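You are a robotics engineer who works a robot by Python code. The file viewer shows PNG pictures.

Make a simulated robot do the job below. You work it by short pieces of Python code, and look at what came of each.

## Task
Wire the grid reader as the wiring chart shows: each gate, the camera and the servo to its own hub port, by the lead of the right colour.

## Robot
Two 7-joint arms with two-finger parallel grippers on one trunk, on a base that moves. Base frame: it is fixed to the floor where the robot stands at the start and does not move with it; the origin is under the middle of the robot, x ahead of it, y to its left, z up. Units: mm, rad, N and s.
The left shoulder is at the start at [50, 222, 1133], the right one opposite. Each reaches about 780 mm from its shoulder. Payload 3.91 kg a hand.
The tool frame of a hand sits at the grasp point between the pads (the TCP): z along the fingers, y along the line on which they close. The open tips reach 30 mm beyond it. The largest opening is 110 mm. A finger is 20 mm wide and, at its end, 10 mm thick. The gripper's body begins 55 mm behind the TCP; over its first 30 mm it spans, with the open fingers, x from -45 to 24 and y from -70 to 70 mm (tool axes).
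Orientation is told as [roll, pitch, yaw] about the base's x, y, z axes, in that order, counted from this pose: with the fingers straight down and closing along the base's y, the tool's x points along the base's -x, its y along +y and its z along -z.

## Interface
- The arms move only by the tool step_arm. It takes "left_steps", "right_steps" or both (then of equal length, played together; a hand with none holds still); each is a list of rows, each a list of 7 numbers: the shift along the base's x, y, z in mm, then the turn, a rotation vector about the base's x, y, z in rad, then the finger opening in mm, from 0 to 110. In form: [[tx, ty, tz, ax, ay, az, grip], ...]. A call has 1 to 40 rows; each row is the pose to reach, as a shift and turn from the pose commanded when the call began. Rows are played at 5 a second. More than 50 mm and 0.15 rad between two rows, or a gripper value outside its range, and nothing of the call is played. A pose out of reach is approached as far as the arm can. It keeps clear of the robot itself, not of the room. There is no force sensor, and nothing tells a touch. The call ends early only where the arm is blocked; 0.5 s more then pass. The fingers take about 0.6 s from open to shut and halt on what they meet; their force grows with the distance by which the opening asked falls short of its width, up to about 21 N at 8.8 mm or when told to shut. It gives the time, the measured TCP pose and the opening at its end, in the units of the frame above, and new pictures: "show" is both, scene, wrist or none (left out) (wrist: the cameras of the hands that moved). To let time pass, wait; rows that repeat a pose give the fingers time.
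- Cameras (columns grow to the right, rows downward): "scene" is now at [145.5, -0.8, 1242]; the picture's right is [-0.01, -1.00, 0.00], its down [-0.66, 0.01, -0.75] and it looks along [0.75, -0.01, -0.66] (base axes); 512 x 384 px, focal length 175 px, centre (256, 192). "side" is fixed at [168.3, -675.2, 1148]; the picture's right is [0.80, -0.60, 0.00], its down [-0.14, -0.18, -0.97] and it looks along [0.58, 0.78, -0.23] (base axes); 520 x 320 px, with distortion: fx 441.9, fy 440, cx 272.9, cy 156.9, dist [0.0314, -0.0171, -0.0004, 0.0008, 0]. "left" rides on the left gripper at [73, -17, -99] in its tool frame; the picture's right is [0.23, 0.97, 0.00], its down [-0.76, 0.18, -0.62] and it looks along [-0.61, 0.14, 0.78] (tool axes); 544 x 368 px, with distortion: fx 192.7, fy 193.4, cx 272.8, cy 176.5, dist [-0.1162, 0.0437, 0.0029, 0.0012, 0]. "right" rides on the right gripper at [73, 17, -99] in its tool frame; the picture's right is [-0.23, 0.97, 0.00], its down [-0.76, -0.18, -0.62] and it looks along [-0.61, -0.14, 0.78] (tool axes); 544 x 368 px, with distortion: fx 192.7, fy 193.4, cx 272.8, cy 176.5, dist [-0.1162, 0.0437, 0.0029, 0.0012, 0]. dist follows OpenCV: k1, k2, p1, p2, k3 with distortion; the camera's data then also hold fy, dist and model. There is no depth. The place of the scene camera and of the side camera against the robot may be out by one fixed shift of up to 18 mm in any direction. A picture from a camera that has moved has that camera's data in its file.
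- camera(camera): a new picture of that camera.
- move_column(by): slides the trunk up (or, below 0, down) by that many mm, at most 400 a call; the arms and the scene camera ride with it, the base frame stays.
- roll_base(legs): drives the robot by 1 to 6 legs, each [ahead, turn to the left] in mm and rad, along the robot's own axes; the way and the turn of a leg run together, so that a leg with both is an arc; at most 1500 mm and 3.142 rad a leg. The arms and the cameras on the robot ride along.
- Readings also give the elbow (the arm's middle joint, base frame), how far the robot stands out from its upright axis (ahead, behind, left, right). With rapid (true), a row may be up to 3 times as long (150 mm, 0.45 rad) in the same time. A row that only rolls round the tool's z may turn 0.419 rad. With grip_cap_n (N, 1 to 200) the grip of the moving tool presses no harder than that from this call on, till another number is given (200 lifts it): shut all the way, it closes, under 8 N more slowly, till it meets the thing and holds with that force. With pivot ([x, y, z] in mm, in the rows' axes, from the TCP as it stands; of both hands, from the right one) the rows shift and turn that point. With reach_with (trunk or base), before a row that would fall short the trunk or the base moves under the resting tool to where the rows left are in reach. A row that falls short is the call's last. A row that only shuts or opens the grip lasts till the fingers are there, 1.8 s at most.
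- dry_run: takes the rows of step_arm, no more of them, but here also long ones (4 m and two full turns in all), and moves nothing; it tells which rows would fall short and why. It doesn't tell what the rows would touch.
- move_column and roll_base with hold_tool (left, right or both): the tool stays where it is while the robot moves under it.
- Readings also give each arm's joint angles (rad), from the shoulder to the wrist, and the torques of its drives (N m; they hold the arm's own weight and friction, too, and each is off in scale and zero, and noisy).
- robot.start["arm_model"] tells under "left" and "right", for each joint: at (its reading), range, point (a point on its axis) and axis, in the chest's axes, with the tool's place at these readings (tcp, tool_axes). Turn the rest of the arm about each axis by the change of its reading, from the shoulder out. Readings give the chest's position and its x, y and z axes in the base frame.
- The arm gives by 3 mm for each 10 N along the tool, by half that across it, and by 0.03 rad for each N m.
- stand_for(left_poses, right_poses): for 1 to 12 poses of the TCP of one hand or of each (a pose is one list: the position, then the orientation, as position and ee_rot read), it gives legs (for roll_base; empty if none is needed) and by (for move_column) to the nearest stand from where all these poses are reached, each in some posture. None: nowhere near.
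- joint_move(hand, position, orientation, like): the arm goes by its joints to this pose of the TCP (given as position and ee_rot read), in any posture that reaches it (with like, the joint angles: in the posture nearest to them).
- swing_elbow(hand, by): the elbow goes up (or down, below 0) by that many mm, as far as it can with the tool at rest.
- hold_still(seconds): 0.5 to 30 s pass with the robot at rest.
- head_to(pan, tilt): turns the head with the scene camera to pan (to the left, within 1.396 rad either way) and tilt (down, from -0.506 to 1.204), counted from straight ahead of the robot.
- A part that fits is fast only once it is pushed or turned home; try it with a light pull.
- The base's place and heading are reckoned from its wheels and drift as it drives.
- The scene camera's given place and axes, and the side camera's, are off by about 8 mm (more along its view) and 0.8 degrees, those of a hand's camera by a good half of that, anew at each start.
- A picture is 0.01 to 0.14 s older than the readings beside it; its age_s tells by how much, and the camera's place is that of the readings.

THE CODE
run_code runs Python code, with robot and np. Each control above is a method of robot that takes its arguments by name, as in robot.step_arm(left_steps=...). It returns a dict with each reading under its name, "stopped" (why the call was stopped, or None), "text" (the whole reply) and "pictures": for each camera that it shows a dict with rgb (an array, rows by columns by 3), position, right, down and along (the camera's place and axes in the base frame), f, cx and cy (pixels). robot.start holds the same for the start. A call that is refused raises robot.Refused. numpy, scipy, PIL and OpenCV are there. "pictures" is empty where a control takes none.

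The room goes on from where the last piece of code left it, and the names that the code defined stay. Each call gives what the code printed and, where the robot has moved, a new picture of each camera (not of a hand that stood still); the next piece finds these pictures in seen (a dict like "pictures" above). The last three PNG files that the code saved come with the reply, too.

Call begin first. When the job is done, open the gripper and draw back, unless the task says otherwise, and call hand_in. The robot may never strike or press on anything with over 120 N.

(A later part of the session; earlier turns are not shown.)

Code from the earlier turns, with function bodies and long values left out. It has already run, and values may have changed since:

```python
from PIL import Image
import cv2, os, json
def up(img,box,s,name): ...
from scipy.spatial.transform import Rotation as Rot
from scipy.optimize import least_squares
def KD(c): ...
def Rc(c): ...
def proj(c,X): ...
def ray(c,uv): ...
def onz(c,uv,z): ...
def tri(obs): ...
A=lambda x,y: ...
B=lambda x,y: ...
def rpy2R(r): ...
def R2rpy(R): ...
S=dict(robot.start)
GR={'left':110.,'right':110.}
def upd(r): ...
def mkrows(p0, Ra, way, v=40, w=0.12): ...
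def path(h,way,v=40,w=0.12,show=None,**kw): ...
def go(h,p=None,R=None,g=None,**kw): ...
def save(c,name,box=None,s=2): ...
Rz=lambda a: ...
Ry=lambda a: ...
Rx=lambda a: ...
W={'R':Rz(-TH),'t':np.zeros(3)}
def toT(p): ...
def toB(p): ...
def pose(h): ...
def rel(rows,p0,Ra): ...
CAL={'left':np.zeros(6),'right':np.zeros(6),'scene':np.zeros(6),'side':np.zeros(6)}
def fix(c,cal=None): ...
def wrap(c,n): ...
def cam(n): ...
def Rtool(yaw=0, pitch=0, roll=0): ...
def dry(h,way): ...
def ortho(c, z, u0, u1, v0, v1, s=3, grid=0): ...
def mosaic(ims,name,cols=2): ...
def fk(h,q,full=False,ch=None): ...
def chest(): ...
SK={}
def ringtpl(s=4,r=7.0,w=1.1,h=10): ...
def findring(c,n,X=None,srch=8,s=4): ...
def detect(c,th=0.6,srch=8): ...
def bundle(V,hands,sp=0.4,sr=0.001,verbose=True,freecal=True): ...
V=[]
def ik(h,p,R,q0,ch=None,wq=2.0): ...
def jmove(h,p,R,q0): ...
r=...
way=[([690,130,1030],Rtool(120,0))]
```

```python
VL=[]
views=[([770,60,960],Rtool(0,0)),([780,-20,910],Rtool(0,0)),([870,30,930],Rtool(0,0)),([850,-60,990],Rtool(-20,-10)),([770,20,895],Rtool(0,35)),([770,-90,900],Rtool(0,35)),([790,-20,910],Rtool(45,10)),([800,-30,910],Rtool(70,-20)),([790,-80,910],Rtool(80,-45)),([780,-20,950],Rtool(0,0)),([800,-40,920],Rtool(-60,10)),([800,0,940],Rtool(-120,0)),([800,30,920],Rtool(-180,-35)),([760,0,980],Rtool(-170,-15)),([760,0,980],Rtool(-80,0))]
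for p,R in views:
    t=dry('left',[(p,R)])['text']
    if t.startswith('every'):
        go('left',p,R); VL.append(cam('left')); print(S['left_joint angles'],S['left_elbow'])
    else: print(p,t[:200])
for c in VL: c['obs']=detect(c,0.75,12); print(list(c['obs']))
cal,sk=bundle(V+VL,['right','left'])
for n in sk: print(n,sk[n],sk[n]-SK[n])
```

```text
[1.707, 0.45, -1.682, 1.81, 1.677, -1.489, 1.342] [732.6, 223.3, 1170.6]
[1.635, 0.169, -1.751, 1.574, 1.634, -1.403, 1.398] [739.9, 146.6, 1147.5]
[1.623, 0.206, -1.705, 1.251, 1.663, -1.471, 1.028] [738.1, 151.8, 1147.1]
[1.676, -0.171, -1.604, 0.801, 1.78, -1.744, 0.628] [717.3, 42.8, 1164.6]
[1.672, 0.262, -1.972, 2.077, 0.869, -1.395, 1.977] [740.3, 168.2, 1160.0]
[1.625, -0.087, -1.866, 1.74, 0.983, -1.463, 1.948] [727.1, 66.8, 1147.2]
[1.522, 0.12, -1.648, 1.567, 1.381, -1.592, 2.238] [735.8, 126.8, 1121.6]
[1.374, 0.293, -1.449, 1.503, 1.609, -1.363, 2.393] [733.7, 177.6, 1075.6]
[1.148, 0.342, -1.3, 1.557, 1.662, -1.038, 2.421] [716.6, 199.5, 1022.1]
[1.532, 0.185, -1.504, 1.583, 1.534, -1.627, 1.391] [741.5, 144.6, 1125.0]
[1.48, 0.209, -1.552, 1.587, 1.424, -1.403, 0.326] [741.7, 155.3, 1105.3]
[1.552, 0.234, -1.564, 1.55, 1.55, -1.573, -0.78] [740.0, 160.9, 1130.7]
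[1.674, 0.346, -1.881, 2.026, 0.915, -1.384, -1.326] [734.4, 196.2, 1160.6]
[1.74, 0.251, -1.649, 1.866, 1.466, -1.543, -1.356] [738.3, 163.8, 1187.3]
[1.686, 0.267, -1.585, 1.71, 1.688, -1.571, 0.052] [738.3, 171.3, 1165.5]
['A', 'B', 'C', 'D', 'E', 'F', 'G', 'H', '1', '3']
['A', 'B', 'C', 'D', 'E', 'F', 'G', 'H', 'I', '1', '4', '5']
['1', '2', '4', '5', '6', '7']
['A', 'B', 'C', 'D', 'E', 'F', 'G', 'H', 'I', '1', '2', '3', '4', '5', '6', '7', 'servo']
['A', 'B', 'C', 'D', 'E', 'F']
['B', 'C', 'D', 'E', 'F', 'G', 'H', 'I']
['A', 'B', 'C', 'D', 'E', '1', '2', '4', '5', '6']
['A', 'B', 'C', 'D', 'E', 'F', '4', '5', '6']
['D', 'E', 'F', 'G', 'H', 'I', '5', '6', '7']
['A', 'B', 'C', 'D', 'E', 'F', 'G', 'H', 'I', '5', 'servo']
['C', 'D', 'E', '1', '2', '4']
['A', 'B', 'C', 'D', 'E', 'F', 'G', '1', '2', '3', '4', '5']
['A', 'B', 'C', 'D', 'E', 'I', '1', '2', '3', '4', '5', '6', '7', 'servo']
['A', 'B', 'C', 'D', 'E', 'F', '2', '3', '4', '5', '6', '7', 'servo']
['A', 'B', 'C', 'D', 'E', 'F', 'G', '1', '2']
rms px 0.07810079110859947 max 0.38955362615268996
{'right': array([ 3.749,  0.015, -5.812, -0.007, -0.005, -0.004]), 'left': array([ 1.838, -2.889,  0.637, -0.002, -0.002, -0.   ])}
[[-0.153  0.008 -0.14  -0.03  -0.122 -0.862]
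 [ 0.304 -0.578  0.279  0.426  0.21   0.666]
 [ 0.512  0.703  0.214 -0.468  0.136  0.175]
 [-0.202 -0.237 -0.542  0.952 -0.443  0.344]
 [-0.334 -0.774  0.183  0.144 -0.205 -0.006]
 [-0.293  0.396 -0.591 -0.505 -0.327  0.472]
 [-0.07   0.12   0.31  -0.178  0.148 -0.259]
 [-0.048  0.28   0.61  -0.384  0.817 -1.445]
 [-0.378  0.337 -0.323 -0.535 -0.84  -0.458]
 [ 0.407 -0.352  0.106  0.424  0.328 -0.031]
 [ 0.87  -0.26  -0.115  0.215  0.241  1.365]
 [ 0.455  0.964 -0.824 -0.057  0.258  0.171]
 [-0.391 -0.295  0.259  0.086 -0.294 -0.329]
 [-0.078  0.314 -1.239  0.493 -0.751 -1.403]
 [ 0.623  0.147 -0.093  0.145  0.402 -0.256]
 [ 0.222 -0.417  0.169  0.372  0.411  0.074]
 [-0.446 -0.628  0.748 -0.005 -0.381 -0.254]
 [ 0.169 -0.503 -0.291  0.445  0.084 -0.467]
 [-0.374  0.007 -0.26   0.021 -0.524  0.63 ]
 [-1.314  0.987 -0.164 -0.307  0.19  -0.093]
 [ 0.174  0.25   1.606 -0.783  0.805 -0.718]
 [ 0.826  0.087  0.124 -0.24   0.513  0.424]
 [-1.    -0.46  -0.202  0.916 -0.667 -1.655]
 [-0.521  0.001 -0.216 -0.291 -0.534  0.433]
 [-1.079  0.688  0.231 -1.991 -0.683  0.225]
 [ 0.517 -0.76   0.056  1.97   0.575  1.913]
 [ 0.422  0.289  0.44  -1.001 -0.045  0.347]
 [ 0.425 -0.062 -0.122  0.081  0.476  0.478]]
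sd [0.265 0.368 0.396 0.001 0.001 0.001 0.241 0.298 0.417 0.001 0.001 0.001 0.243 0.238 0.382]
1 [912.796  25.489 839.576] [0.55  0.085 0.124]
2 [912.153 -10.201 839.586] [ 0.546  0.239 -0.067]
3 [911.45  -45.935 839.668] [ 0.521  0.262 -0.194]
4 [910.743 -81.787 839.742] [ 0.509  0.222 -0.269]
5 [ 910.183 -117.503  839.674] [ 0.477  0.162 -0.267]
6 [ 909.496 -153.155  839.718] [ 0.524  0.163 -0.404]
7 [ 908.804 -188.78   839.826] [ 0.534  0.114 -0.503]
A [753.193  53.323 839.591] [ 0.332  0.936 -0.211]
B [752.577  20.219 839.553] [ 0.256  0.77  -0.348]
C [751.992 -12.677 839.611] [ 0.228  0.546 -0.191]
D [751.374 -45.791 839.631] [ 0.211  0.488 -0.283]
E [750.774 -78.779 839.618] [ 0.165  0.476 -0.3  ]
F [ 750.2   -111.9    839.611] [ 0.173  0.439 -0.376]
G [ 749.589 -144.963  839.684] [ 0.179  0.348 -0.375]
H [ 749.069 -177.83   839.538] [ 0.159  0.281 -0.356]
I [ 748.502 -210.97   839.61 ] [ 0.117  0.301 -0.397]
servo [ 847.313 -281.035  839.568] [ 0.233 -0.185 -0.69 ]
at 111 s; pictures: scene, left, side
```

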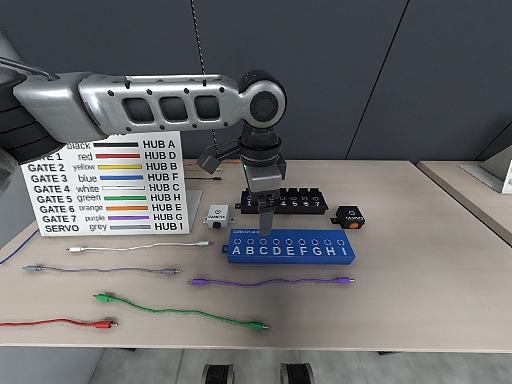

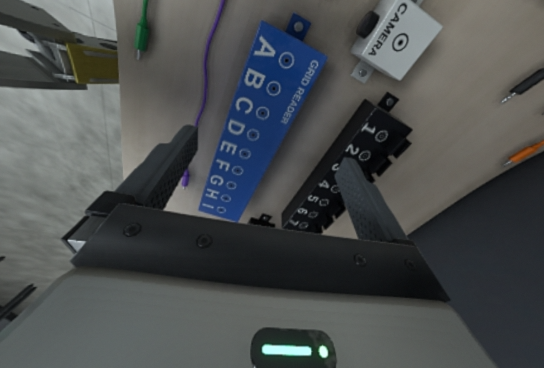

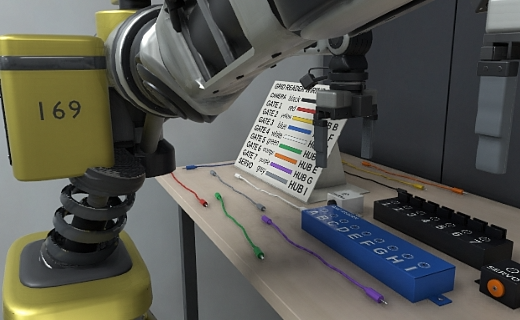

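```python
CAL.update(cal); SK.update(sk)
for n in SK: SK[n][2]=839.6
ZS=839.6
def refine(c,obs=None,sp=0.6,sr=0.0012,th=0.75,srch=5):
    # adjust this picture's camera pose on the socket rings
    c=fix(c); o=obs or detect(c,th,srch); 
    if not o: c['n']=0; return c
    X=np.array([SK[n] for n in o]); U=np.array(list(o.values()))
    f=lambda d:np.r_[((proj(fix(c,CAL[c['name']]+d),X)-U)/0.12).ravel(),d/np.r_[[sp]*3,[sr]*3]]
    r=least_squares(f,np.zeros(6),loss='soft_l1',x_scale=np.r_[[sp]*3,[sr]*3])
    c=fix(c,CAL[c['name']]+r.x); c['d']=r.x; c['n']=len(o); c['obs']=o; c['rms']=np.sqrt(np.mean(r.fun[:-6]**2))*.12; return c
VR=[refine(c,c['obs']) for c in V+VL]
def sweep(c1,c2,box,zs):
    out=[]
    for z in zs:
        a,b=[ortho(c,z,*box,s=2).astype(np.float32).mean(2) for c in(c1,c2)]
        a,b=[cv2.GaussianBlur(x,(0,0),2)-cv2.GaussianBlur(x,(0,0),12) for x in(a,b)]
        out.append(np.corrcoef(a.ravel(),b.ravel())[0,1])
    return zs[int(np.argmax(out))],round(max(out),2)
mosaic([ortho(VR[i],802,560,860,-120,200,1.5,50) for i in (13,14,16,19,20,23,24,26,27)],'a.png',3)
```

```text
at 111 s; pictures: a.png
```

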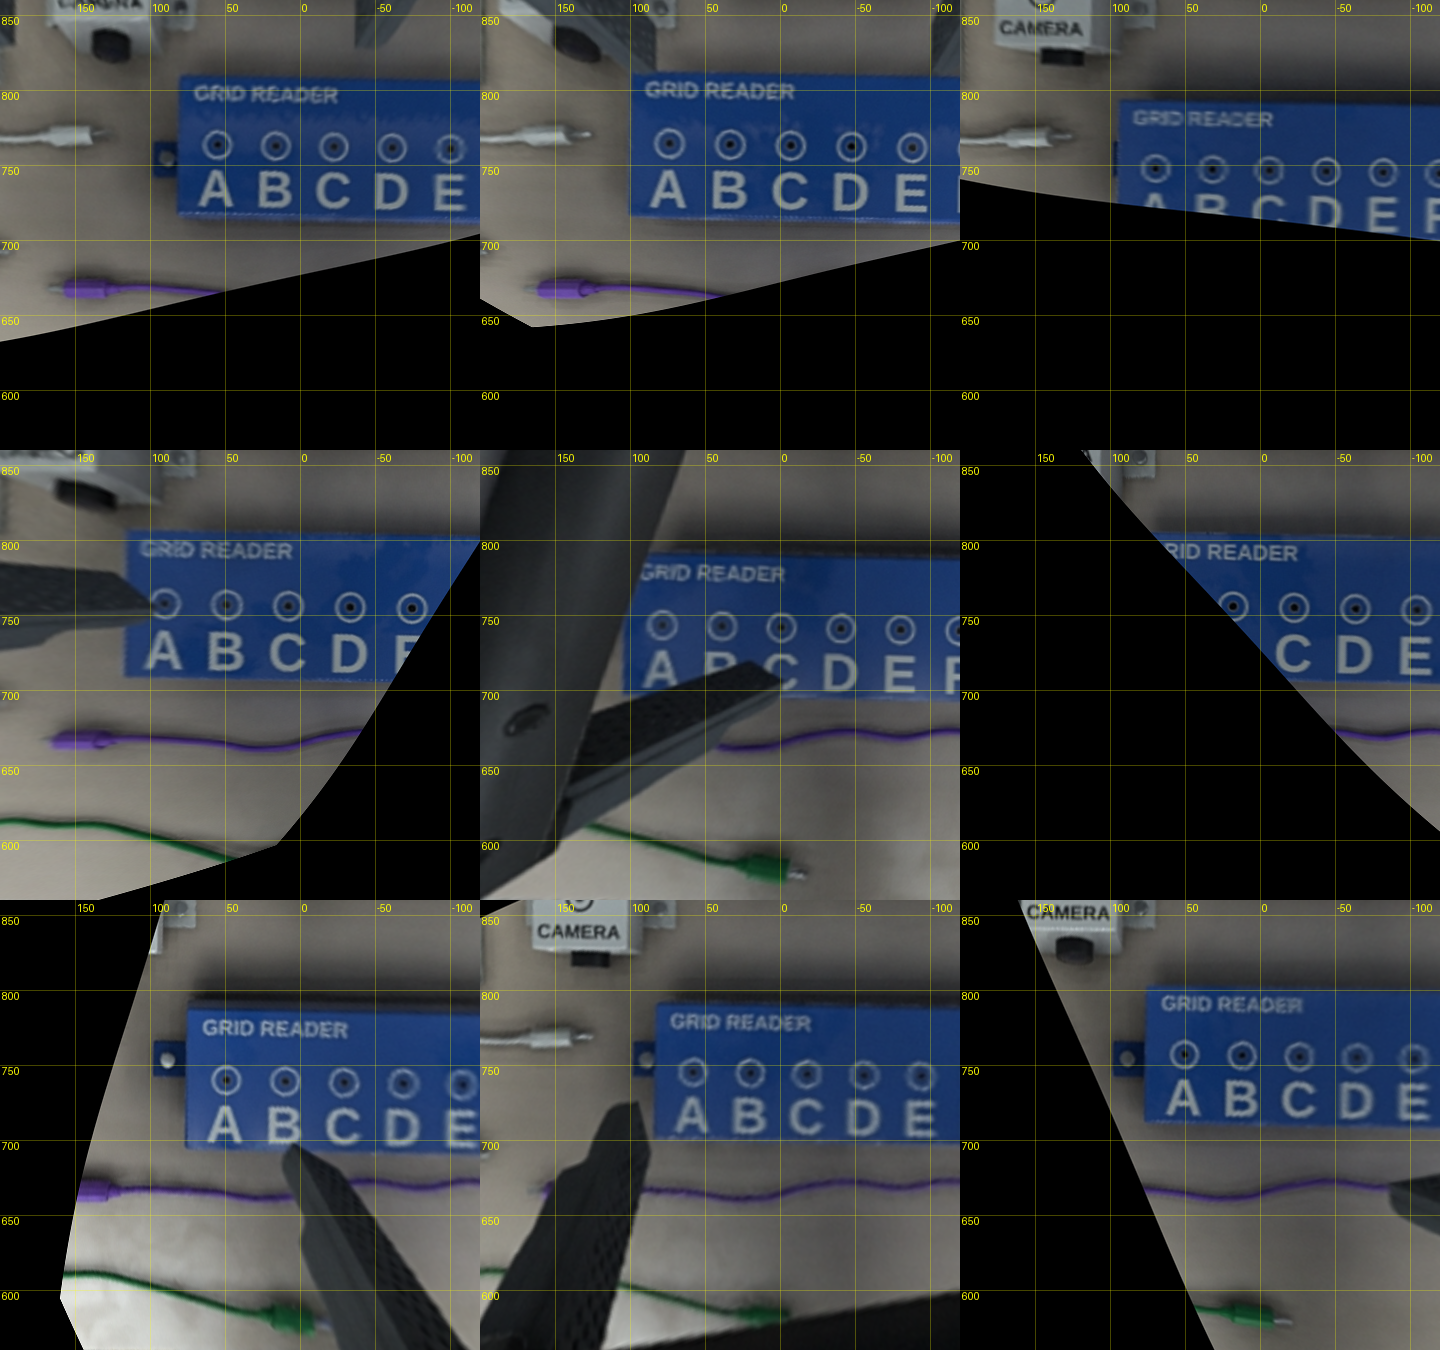

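```python
zs=np.arange(795,812,0.25)
for i,j,box in [(19,24,(650,685,20,110)),(19,24,(650,685,-30,60)),(20,27,(655,685,-80,20)),(24,27,(655,685,-80,60)),(20,23,(655,685,-120,-60)),(13,24,(738,770,83,105)),(27,24,(738,770,83,105)),(14,16,(755,785,120,200)),(14,26,(755,785,120,200))]:
    print(i,j,sweep(VR[i],VR[j],box,zs))
# scene camera overview
c=cam('scene'); 
for z in (802,): Image.fromarray(ortho(c,z,540,1330,-800,780,0.8,100)).save('a.png')
mosaic([ortho(VR[i],805,750,790,110,180,8,10) for i in (13,14,16,26)],'b.png')
```

```text
19 24 (np.float64(803.0), np.float64(0.96))
19 24 (np.float64(803.0), np.float64(0.61))
20 27 (np.float64(801.75), np.float64(0.95))
24 27 (np.float64(802.75), np.float64(0.71))
20 23 (np.float64(805.5), np.float64(0.84))
13 24 (np.float64(803.25), np.float64(0.87))
27 24 (np.float64(804.25), np.float64(0.9))
14 16 (np.float64(806.75), np.float64(0.91))
14 26 (np.float64(806.5), np.float64(0.9))
at 111 s; pictures: a.png, b.png
```

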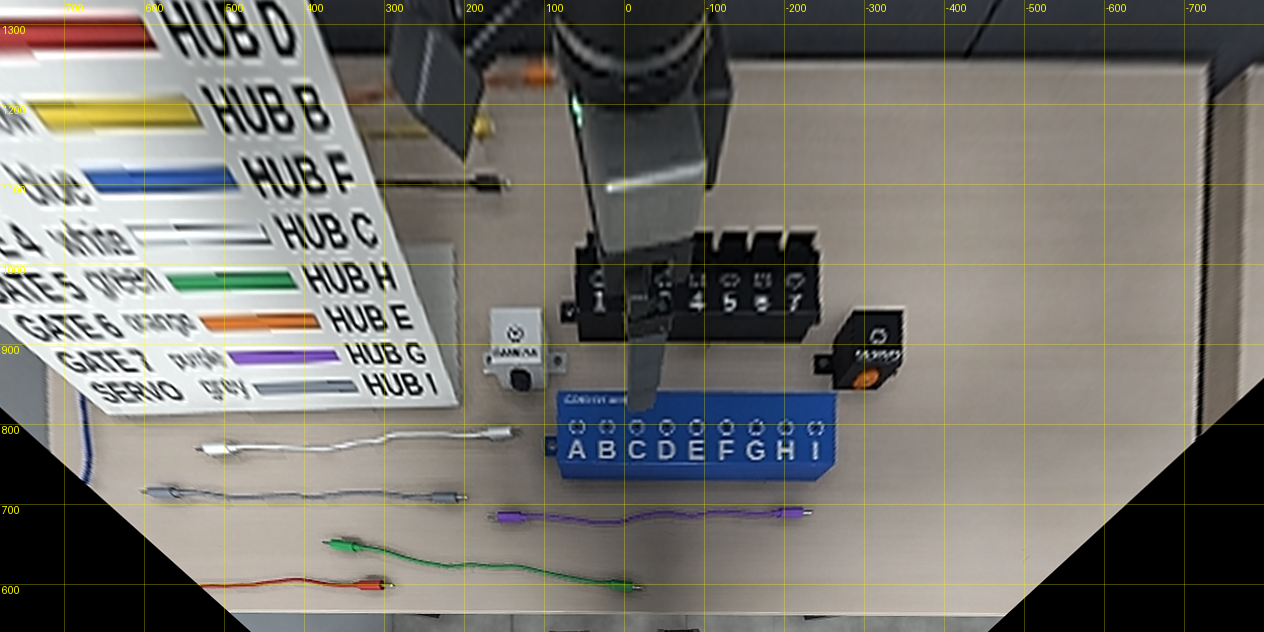

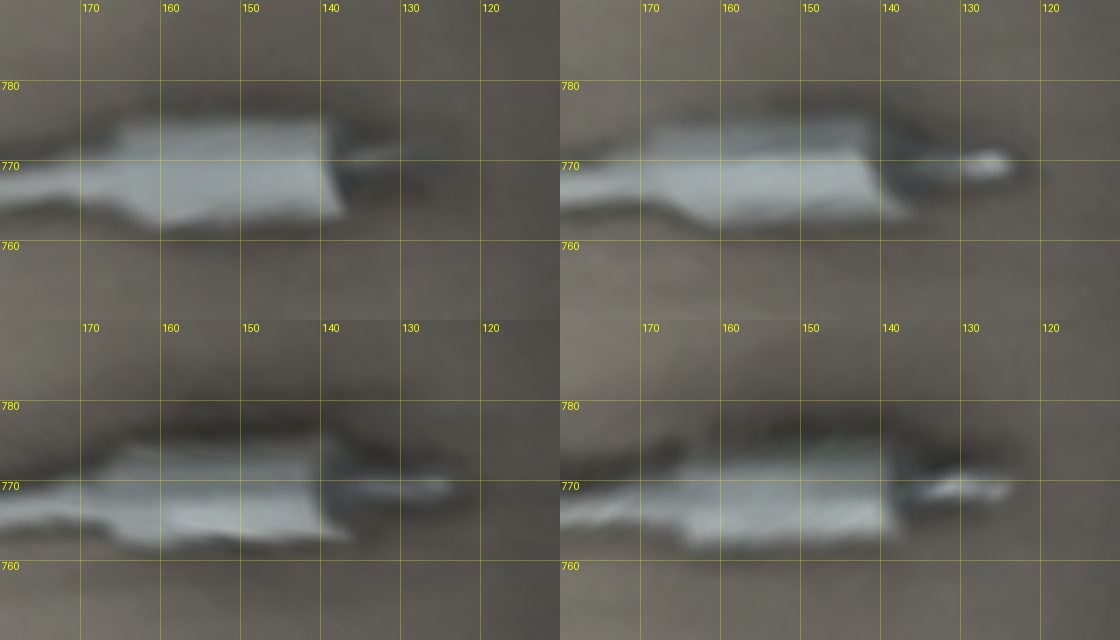

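```python
ZT=800.7; ZP=806.3
go('left',[700,200,1020],Rtool(0,0)); cL1=cam('left')
go('left',[690,330,1020],Rtool(0,0)); cL2=cam('left'); print(S['left_joint angles'])
cs=cam('scene')
mosaic([ortho(cL1,ZP,540,840,-100,700,1.6,50),ortho(cL2,ZP,540,840,0,800,1.6,50)],'a.png',1)
save(cs,'b.png',(150,150,400,350),5)
```

```text
off target left [-2.913 -0.214 -1.   ] 0.004
time: 115.2
left_position: [730.2, 218.3, 1019.0]
left_ee_rot: [-0.001, -0.003, -0.159]
left_finger_gap: 109.8
left_joint angles: [1.803, 1.421, -1.548, 2.19, 1.747, -1.756, 0.782]
left_joint torques: [5.54, -2.36, 6.19, -1.04, -0.04, -0.03, 0.2]
left_elbow: [549.2, 437.2, 1153.3]
right_position: [569.3, -515.1, 1082.4]
right_ee_rot: [-0.005, 0.006, -1.729]
right_finger_gap: 109.9
right_joint angles: [0.822, 1.824, -0.457, 2.077, -1.222, 1.813, -1.171]
right_joint torques: [4.73, 7.54, 7.58, -1.88, 0.02, -0.06, 0.08]
right_elbow: [293.9, -564.2, 1196.6]
left joints allow a turn about the tool'
[1.803, 1.421, -1.548, 2.19, 1.747, -1.756, 0.782]
at 115 s; pictures: scene, left, side, a.png, b.png
```

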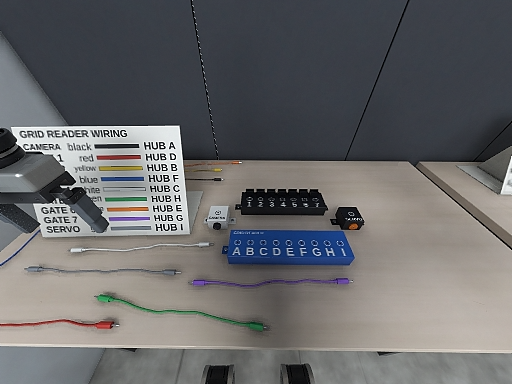

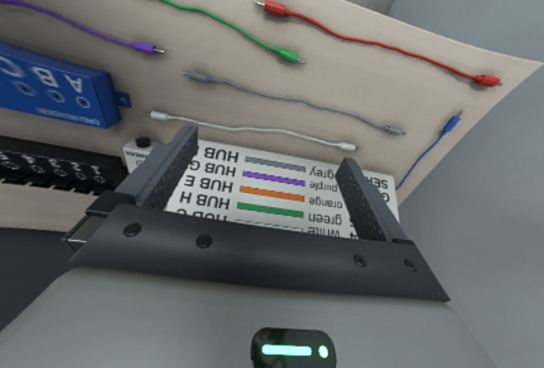

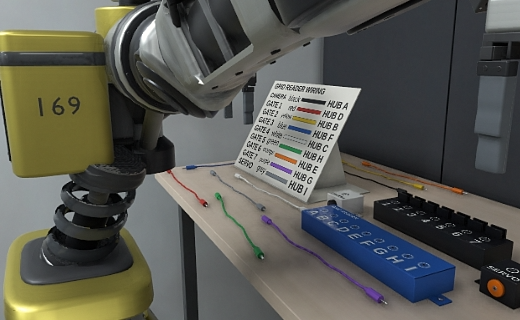

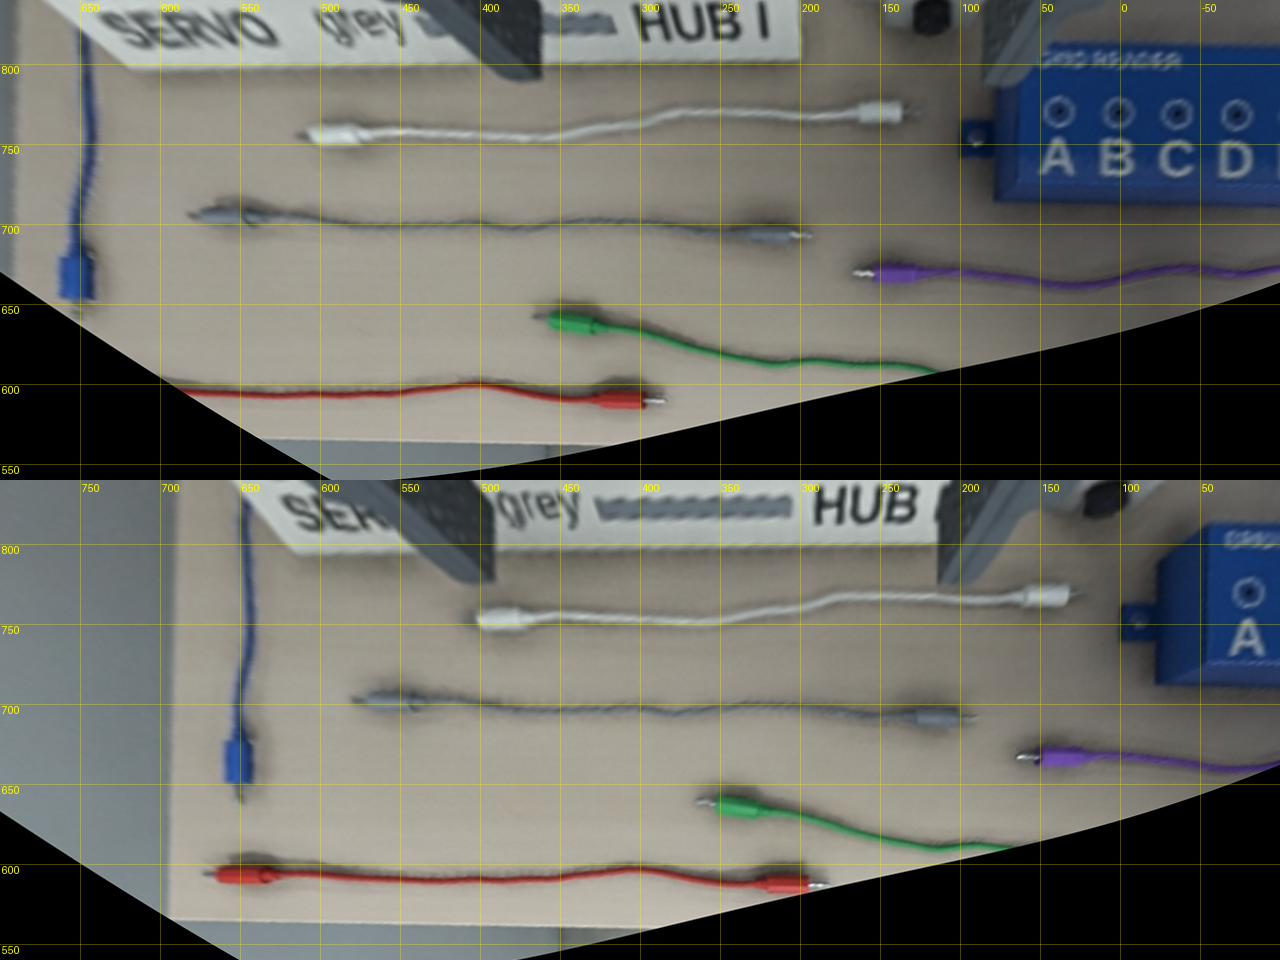

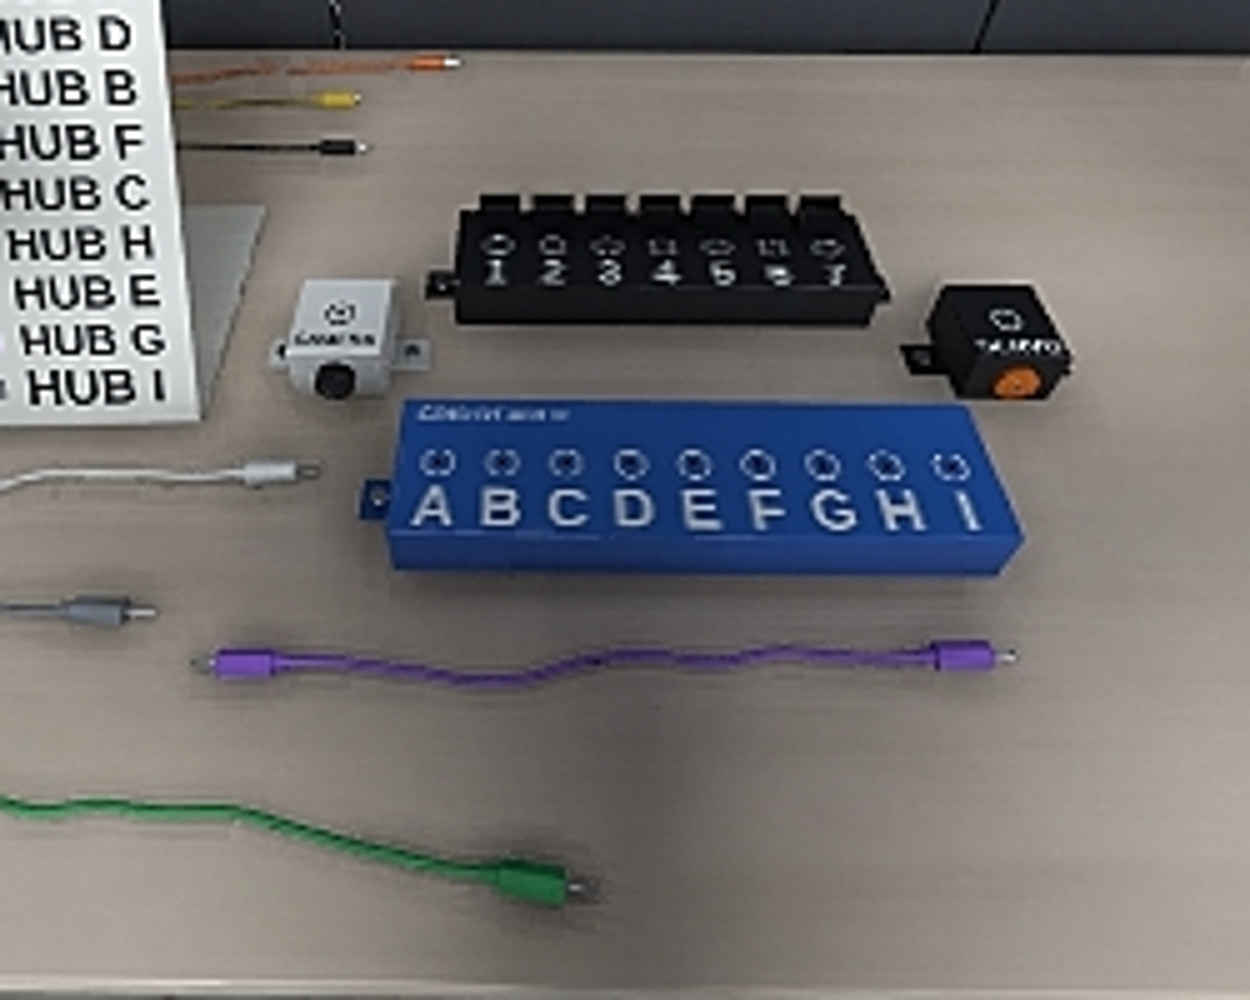

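```python
B5=lambda x,y:(150+x/5-.5,150+y/5-.5)
pts=[(SK['A'],B5(437,463)),(SK['E'],B5(694,464)),(SK['I'],B5(951,466)),(SK['1'],B5(497,244)),(SK['7'],B5(827,248)),(SK['servo'],B5(1005,320)),(SK['cam'],B5(340,313)),([669,141,ZP],B5(244,663)),([668,-198,ZP],B5(963,656)),([581,8,ZP],B5(533,880)),([769,151,ZP],B5(270,472)),([692,215,ZP],B5(98,611)),([639,342,ZP],(103.5,297.5)),([589,310,ZP],(104,324)),([703,553,ZP],(33.5,268.5))]
X=np.array([p[0] for p in pts],float);U=np.array([p[1] for p in pts])
o=least_squares(lambda d:np.r_[((proj(fix(cs,d),X)-U)/.4).ravel(),d/np.r_[[12]*3,[.02]*3]],np.zeros(6)); print(o.x,np.round(o.fun[:-6]*.4,1))
CAL['scene']=o.x
def over(name='o.png',box=(540,1270,-500,700),s=1.0,z=None):
    c=cam('scene'); Image.fromarray(ortho(c,z or ZP,*box,s,50)).save(name); return c
def vpose(h,c=None,**k):
    # tool pose as the rings tell it
    c=refine(c or cam(h),**k); c0=fix(c)
    dR=Rc(c)@Rc(c0).T
    return c['position']+dR@(c['tcp']-c0['position']),dR@c['Rt'],c
def nudge(h,d,rv=(0,0,0),g=None,n=1,rep=1,**k):
    if g is not None: GR[h]=g
    rows=[[*map(float,W['R'].T@np.array(d,float)*(i/n)),*map(float,W['R'].T@np.array(rv,float)*(i/n)),float(GR[h])] for i in list(range(1,n+1))+[n]*(rep-1)]
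    return upd(robot.step_arm(**{h+'_steps':rows},**k))
go('left',[720,100,980],Rtool(0,20)); over('a.png',(540,1270,-400,400),1.2)
go('left',[745,-45,890],Rtool(0,35))
p0,_,c=vpose('left'); print(p0,pose('left')[0],c['n'],c['rms'],c['d'])
for d in ([0,0,0],[.5,0,0],[.5,0,0],[-.5,0,0],[-.5,0,0],[0,.5,0],[0,.5,0],[0,-1,0],[0,0,-1],[0,0,-1],[0,0,2],[2,0,0],[-2,0,0]):
    nudge('left',d); p,_,c=vpose('left'); print(d,p-p0,pose('left')[0]-p0,S['time'])
```

```text
[-9.016 11.324  2.105 -0.014  0.018  0.007] [ 0.4 -0.4  0.1 -0.2 -0.2 -0.2  0.2  0.3 -0.2  0.  -0.  -0.2  0.1  0.3  0.1 -0.7 -0.2 -0.4 -0.7  1.7 -0.4 -0.3  1.   0.1  0.2 -0.8 -0.   0.4 -0.2  0.2]
[744.327 -44.302 892.265] [745.773 -44.137 892.2  ] 9 0.08275018754315751 [ 0.054 -0.324 -1.41   0.     0.    -0.   ]
[0, 0, 0] [-0.071  0.315 -0.114] [ 1.119  0.315 -0.065] 118.5
[0.5, 0, 0] [ 1.958 -0.724 -1.788] [ 1.108  1.022 -1.265] 119.1
[0.5, 0, 0] [ 2.023 -0.765 -1.664] [ 1.124  0.924 -1.165] 119.4
[-0.5, 0, 0] [ 2.014 -0.745 -1.659] [ 1.108  1.022 -1.165] 119.7
[-0.5, 0, 0] [ 2.003 -0.757 -1.647] [ 1.108  1.022 -1.165] 120.0
[0, 0.5, 0] [ 0.958  1.1   -1.048] [ 1.721  1.626 -1.465] 120.4
[0, 0.5, 0] [ 0.974  2.143 -2.923] [ 1.778  2.546 -2.465] 120.9
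[0, -1, 0] [ 2.266  1.659 -1.304] [ 1.617  2.925 -1.665] 121.3
[0, 0, -1] [ 2.2    1.552 -1.331] [ 1.617  2.925 -1.665] 121.6
[0, 0, -1] [ 2.541  1.828 -4.567] [ 0.993  1.106 -4.165] 122.1
[0, 0, 2] [-0.176  0.893 -1.898] [-0.348  1.906 -2.265] 122.7
[2, 0, 0] [ 4.218  1.311 -2.706] [ 4.455  2.261 -1.765] 123.2
[-2, 0, 0] [-0.152  0.793 -2.023] [-0.426  2.4   -1.365] 123.7
at 124 s; pictures: scene, left, side, a.png
```

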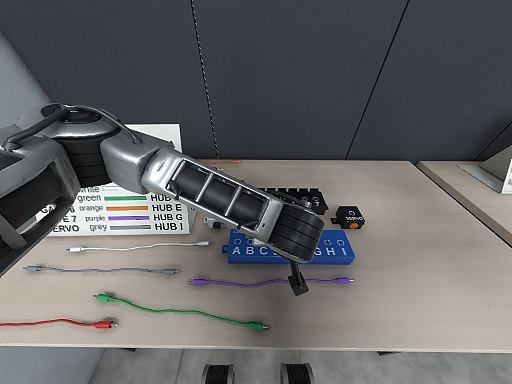

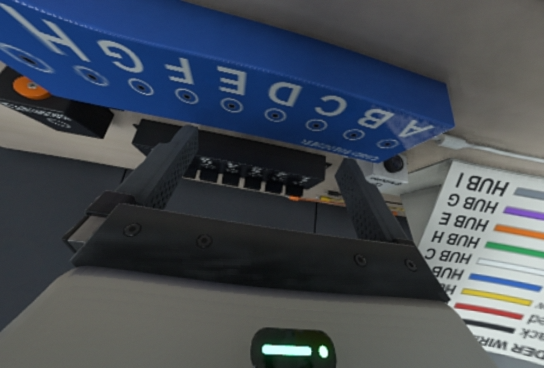

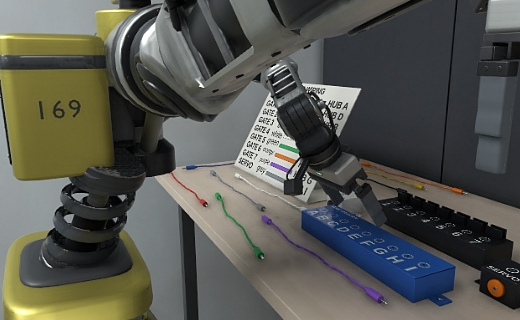

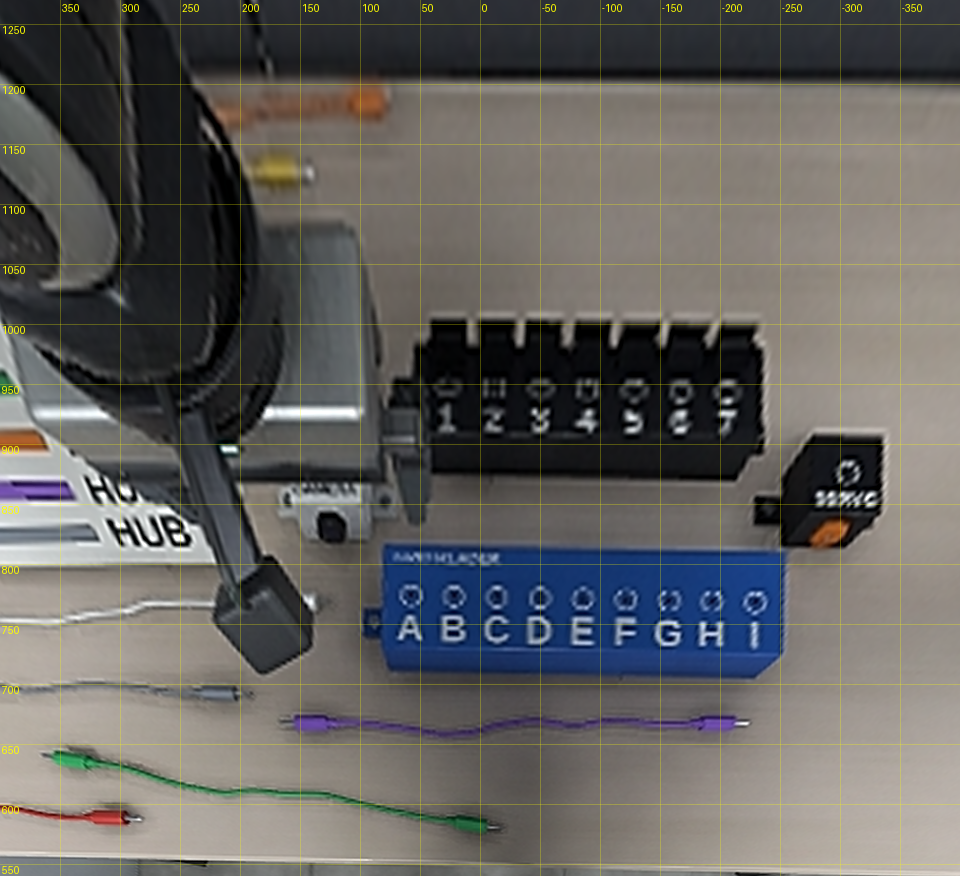

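```python
p0,R_0,c=vpose('left')
def rep(tag):
    p,R,c=vpose('left'); print(tag,(p-p0).round(2),(pose('left')[0]-p0).round(1),(Rot.from_matrix(R@R_0.T).as_rotvec()*1e3).round(1),S['time'],chest()[0].round(1))
upd(robot.hold_still(seconds=2)); rep('hold')
for k in range(3):
    nudge('left',[0,0,12],n=2); rep('up')
    nudge('left',[0,0,-12],n=6); rep('down')
    upd(robot.hold_still(seconds=1.5)); rep('hold')
nudge('left',[0,0,12],n=2,rep=6); rep('up')
for k in range(6):
    nudge('left',[0,0,-2],n=2,rep=4); rep('d2')
```

```text
hold [-0.08 -0.21 -0.15] [-0.3  1.5  0.6] [0.7 0.  0.5] 125.7 [ 362.5    1.5 1134.8]
up [-0.81  0.4  12.08] [-0.7  0.8 12.2] [0.3 0.1 2.2] 126.6 [ 362.5    1.5 1134.8]
down [-1.07 -0.4  -0.37] [-1.3 -0.3 -0. ] [-0.5  0.   2.1] 128.2 [ 362.5    1.5 1134.8]
hold [-1.04 -0.26 -0.37] [-1.2 -0.2  0.1] [-0.4  0.1  2. ] 129.7 [ 362.5    1.5 1134.8]
up [ 0.55 -0.18 13.57] [ 0.9  0.1 13.5] [ 4.5 -3.   4.4] 130.4 [ 362.5    1.5 1134.8]
down [ 1.21  0.54 -0.17] [2.  0.7 0.5] [ 3.9 -2.7  4.8] 131.9 [ 362.5    1.5 1134.8]
hold [1.25 0.49 0.07] [2.  0.7 0.8] [ 3.8 -2.7  5.1] 133.4 [ 362.5    1.5 1134.8]
up [ 0.53  0.05 11.39] [ 0.4  0.3 12.6] [ 2.8 -2.8  5.3] 134.2 [ 362.5    1.5 1134.8]
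down [ 0.53 -0.6   1.53] [ 0.5 -0.2  0.8] [ 3.5 -3.3  6. ] 135.9 [ 362.5    1.5 1134.8]
hold [ 0.7  -0.55  1.5 ] [ 0.7 -0.2  0.8] [ 3.4 -3.3  5.8] 137.4 [ 362.5    1.5 1134.8]
up [0.54 0.47 9.9 ] [ 0.1  0.7 10.4] [ 3.6 -3.   5.7] 138.8 [ 362.5    1.5 1134.8]
d2 [3.57 0.46 9.6 ] [ 1.9  0.1 10.2] [ 3.5 -3.1  5.8] 139.9 [ 363.8    0.6 1135.4]
d2 [0.61 0.4  7.43] [1.  0.4 8.4] [ 3.5 -2.7  4.9] 141.0 [ 363.8    0.6 1135.4]
d2 [1.55 0.32 5.17] [-0.1  0.8  6.4] [ 3.7 -3.   6.7] 142.1 [ 363.8    0.6 1135.4]
d2 [ 1.16 -0.58  4.02] [0.7 0.7 4.6] [ 3.7 -3.   5.7] 143.2 [ 363.8    0.6 1135.4]
d2 [-2.04  1.77  2.14] [-0.4  0.4  2.5] [ 3.2 -2.6  6.9] 144.3 [ 363.8    0.6 1135.4]
d2 [ 0.19 -0.16 -2.11] [ 1.5  0.4 -0.4] [ 2.3 -2.6  4.9] 145.4 [ 363.8    0.6 1135.4]
at 145 s; pictures: scene, side
```

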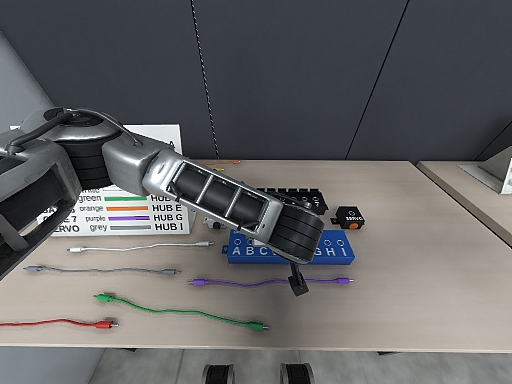

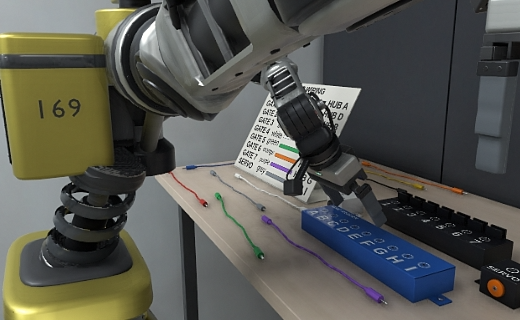

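```python
path('left',[([740,-30,950],Rtool(0,25)),([720,180,1010],Rtool(0,0))])
upd(robot.swing_elbow(hand='right',by=-90)); print(S['right_joint angles'],S['right_elbow'])
go('right',[690,-330,980],Rtool(-90,0)); print(S['right_joint angles'],S['right_elbow'])
go('right',[668,-198,880],Rtool(-90,0),40); print(S['right_joint angles'],S['right_elbow'])
c=refine(cam('right')); print(c['n'])
mosaic([ortho(c,ZP,630,710,-250,-130,6,10)],'a.png',1)
```

```text
[1.286, 1.688, -0.794, 2.065, -1.285, 1.986, -1.115] [312.3, -573.2, 1151.4]
[1.105, 1.433, -0.946, 2.215, -1.522, 1.738, -0.799] [385.2, -584.0, 1121.8]
[1.021, 1.026, -1.25, 2.342, -1.878, 1.649, -0.305] [484.5, -545.4, 1049.5]
4
at 152 s; pictures: scene, right, left, side, a.png
```

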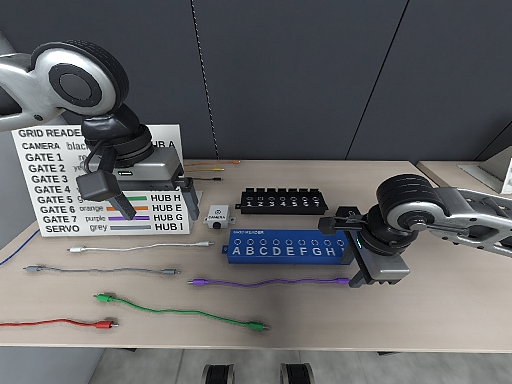

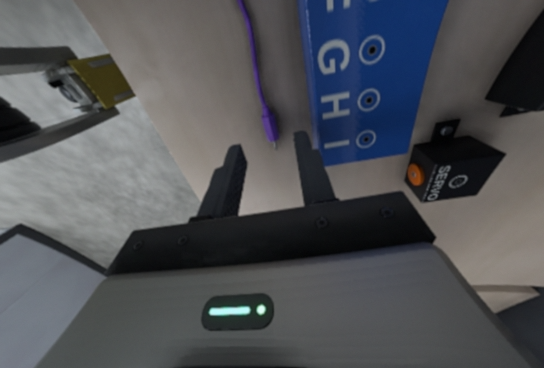

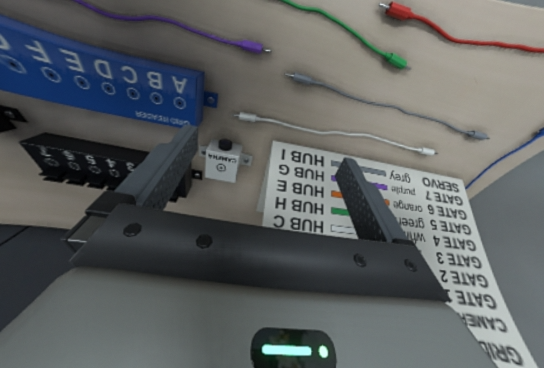

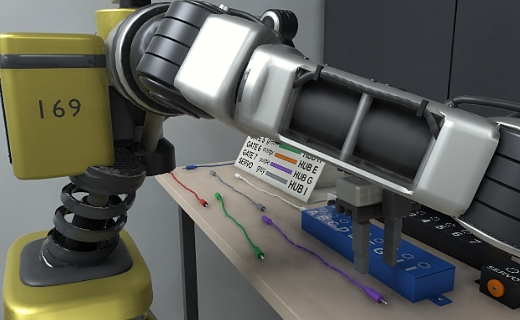

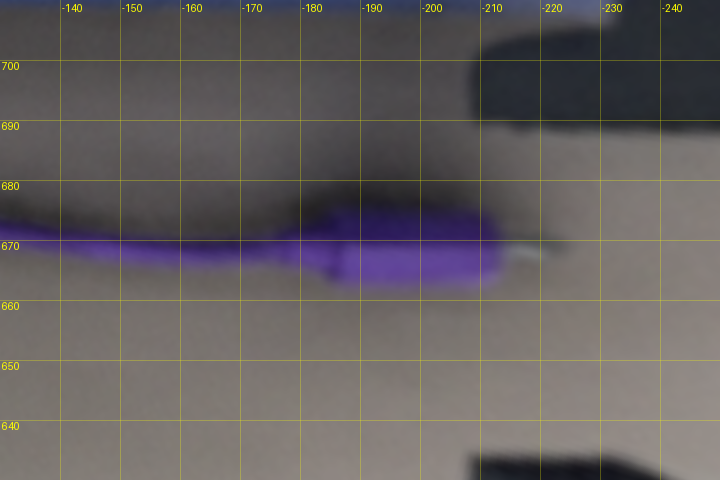

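```python
def grip(h,g,rep=1,**k):
    GR[h]=g; return upd(robot.step_arm(**{h+'_steps':[[0,0,0,0,0,0,float(g)]]*rep},**k))
go('right',[669,-198,845],Rtool(-90,0),26,v=20)
go('right',[669,-198,832.5],Rtool(-90,0),26,v=8); print(pose('right')[0])
c=cam('right'); 
grip('right',0); print(S['right_finger_gap'],pose('right')[0])
c2=cam('right')
go('right',[669,-198,950],v=25); print(S['right_finger_gap'])
c3=cam('right')
mosaic([np.array(Image.fromarray(x['rgb'][60:220,200:340]).resize((560,640),Image.BICUBIC)) for x in (c,c2,c3)],'a.png',3)
```

```text
[ 667.473 -196.757  832.7  ]
11.1 [ 667.359 -196.673  832.7  ]
11.1
at 156 s; pictures: scene, right, side, a.png
```

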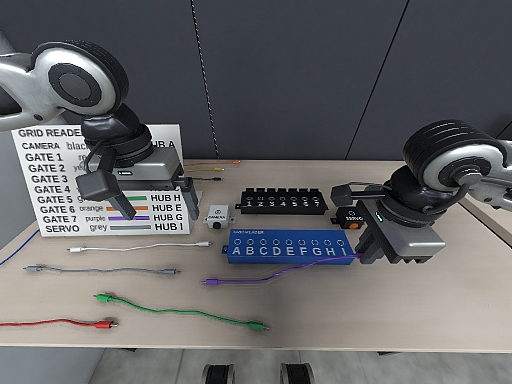

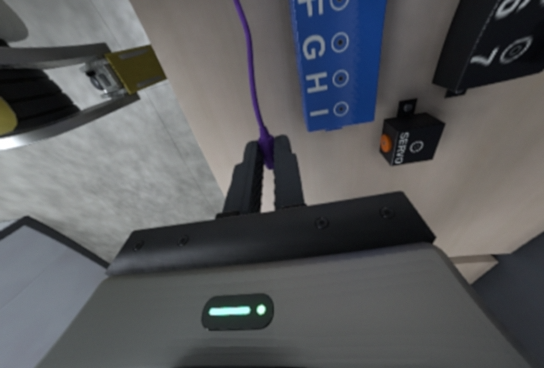

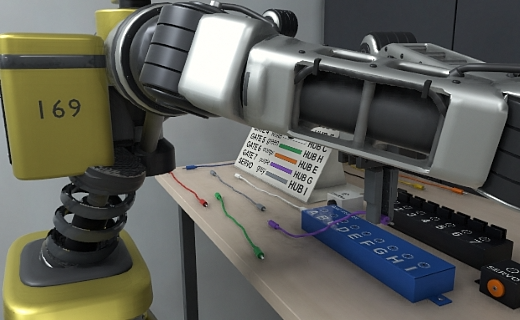

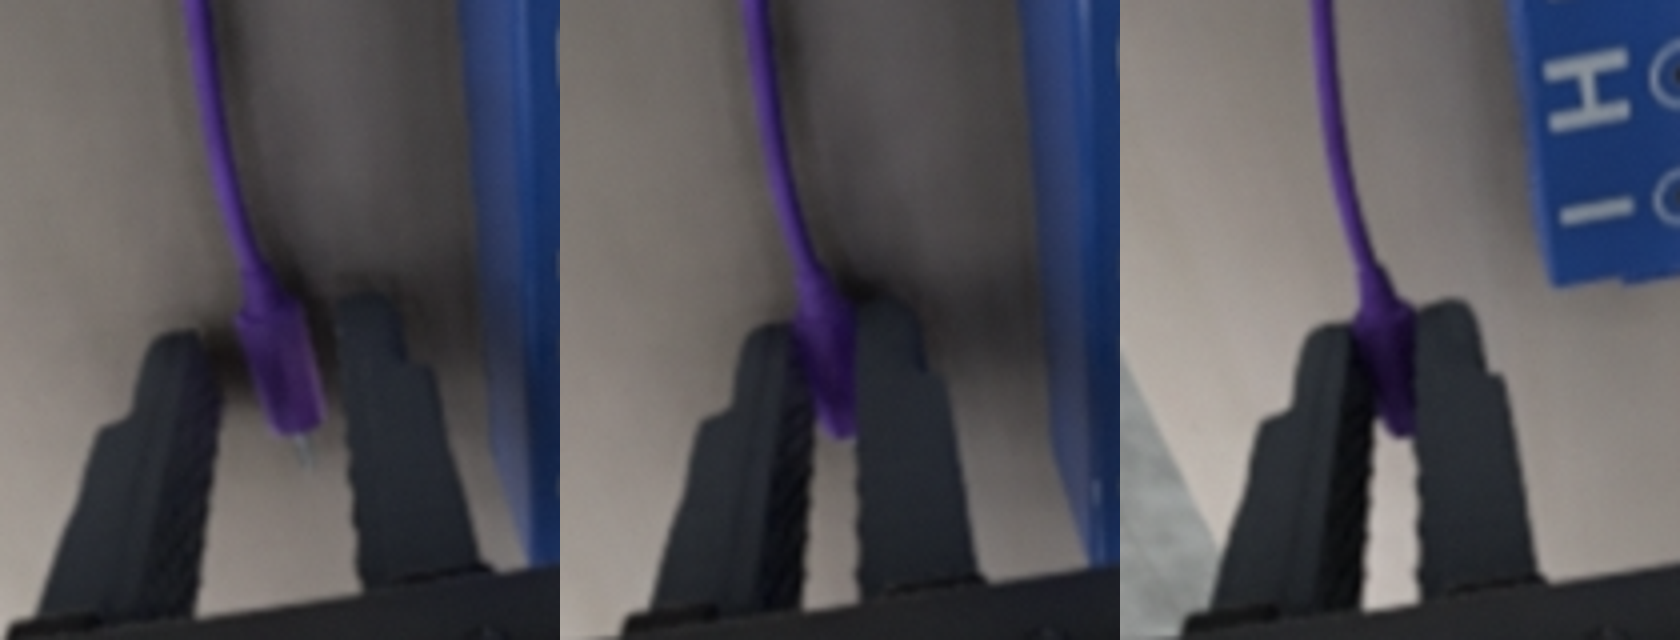

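```python
go('right',[665,-300,880],v=25)
way=[([665,-330,890],Rtool(-90,-45)),([665,-340,880],Rtool(-90,-90))]
print(dry('right',way)['text'])
path('right',way,v=20); print(S['right_joint angles'],S['right_elbow'],S['right_finger_gap'])
go('left',[760,50,930],Rtool(-120,25)); c=cam('left'); save(c,'a.png',(0,0,544,250),2)
save(cam('side'),'b.png',(200,100,520,320),3)
```

```text
every row is in reach
[0.675, 1.398, -1.454, 1.398, -0.017, 1.576, -2.346] [376.9, -576.8, 1079.2] 11.3
at 165 s; pictures: scene, right, left, side, a.png, b.png
```

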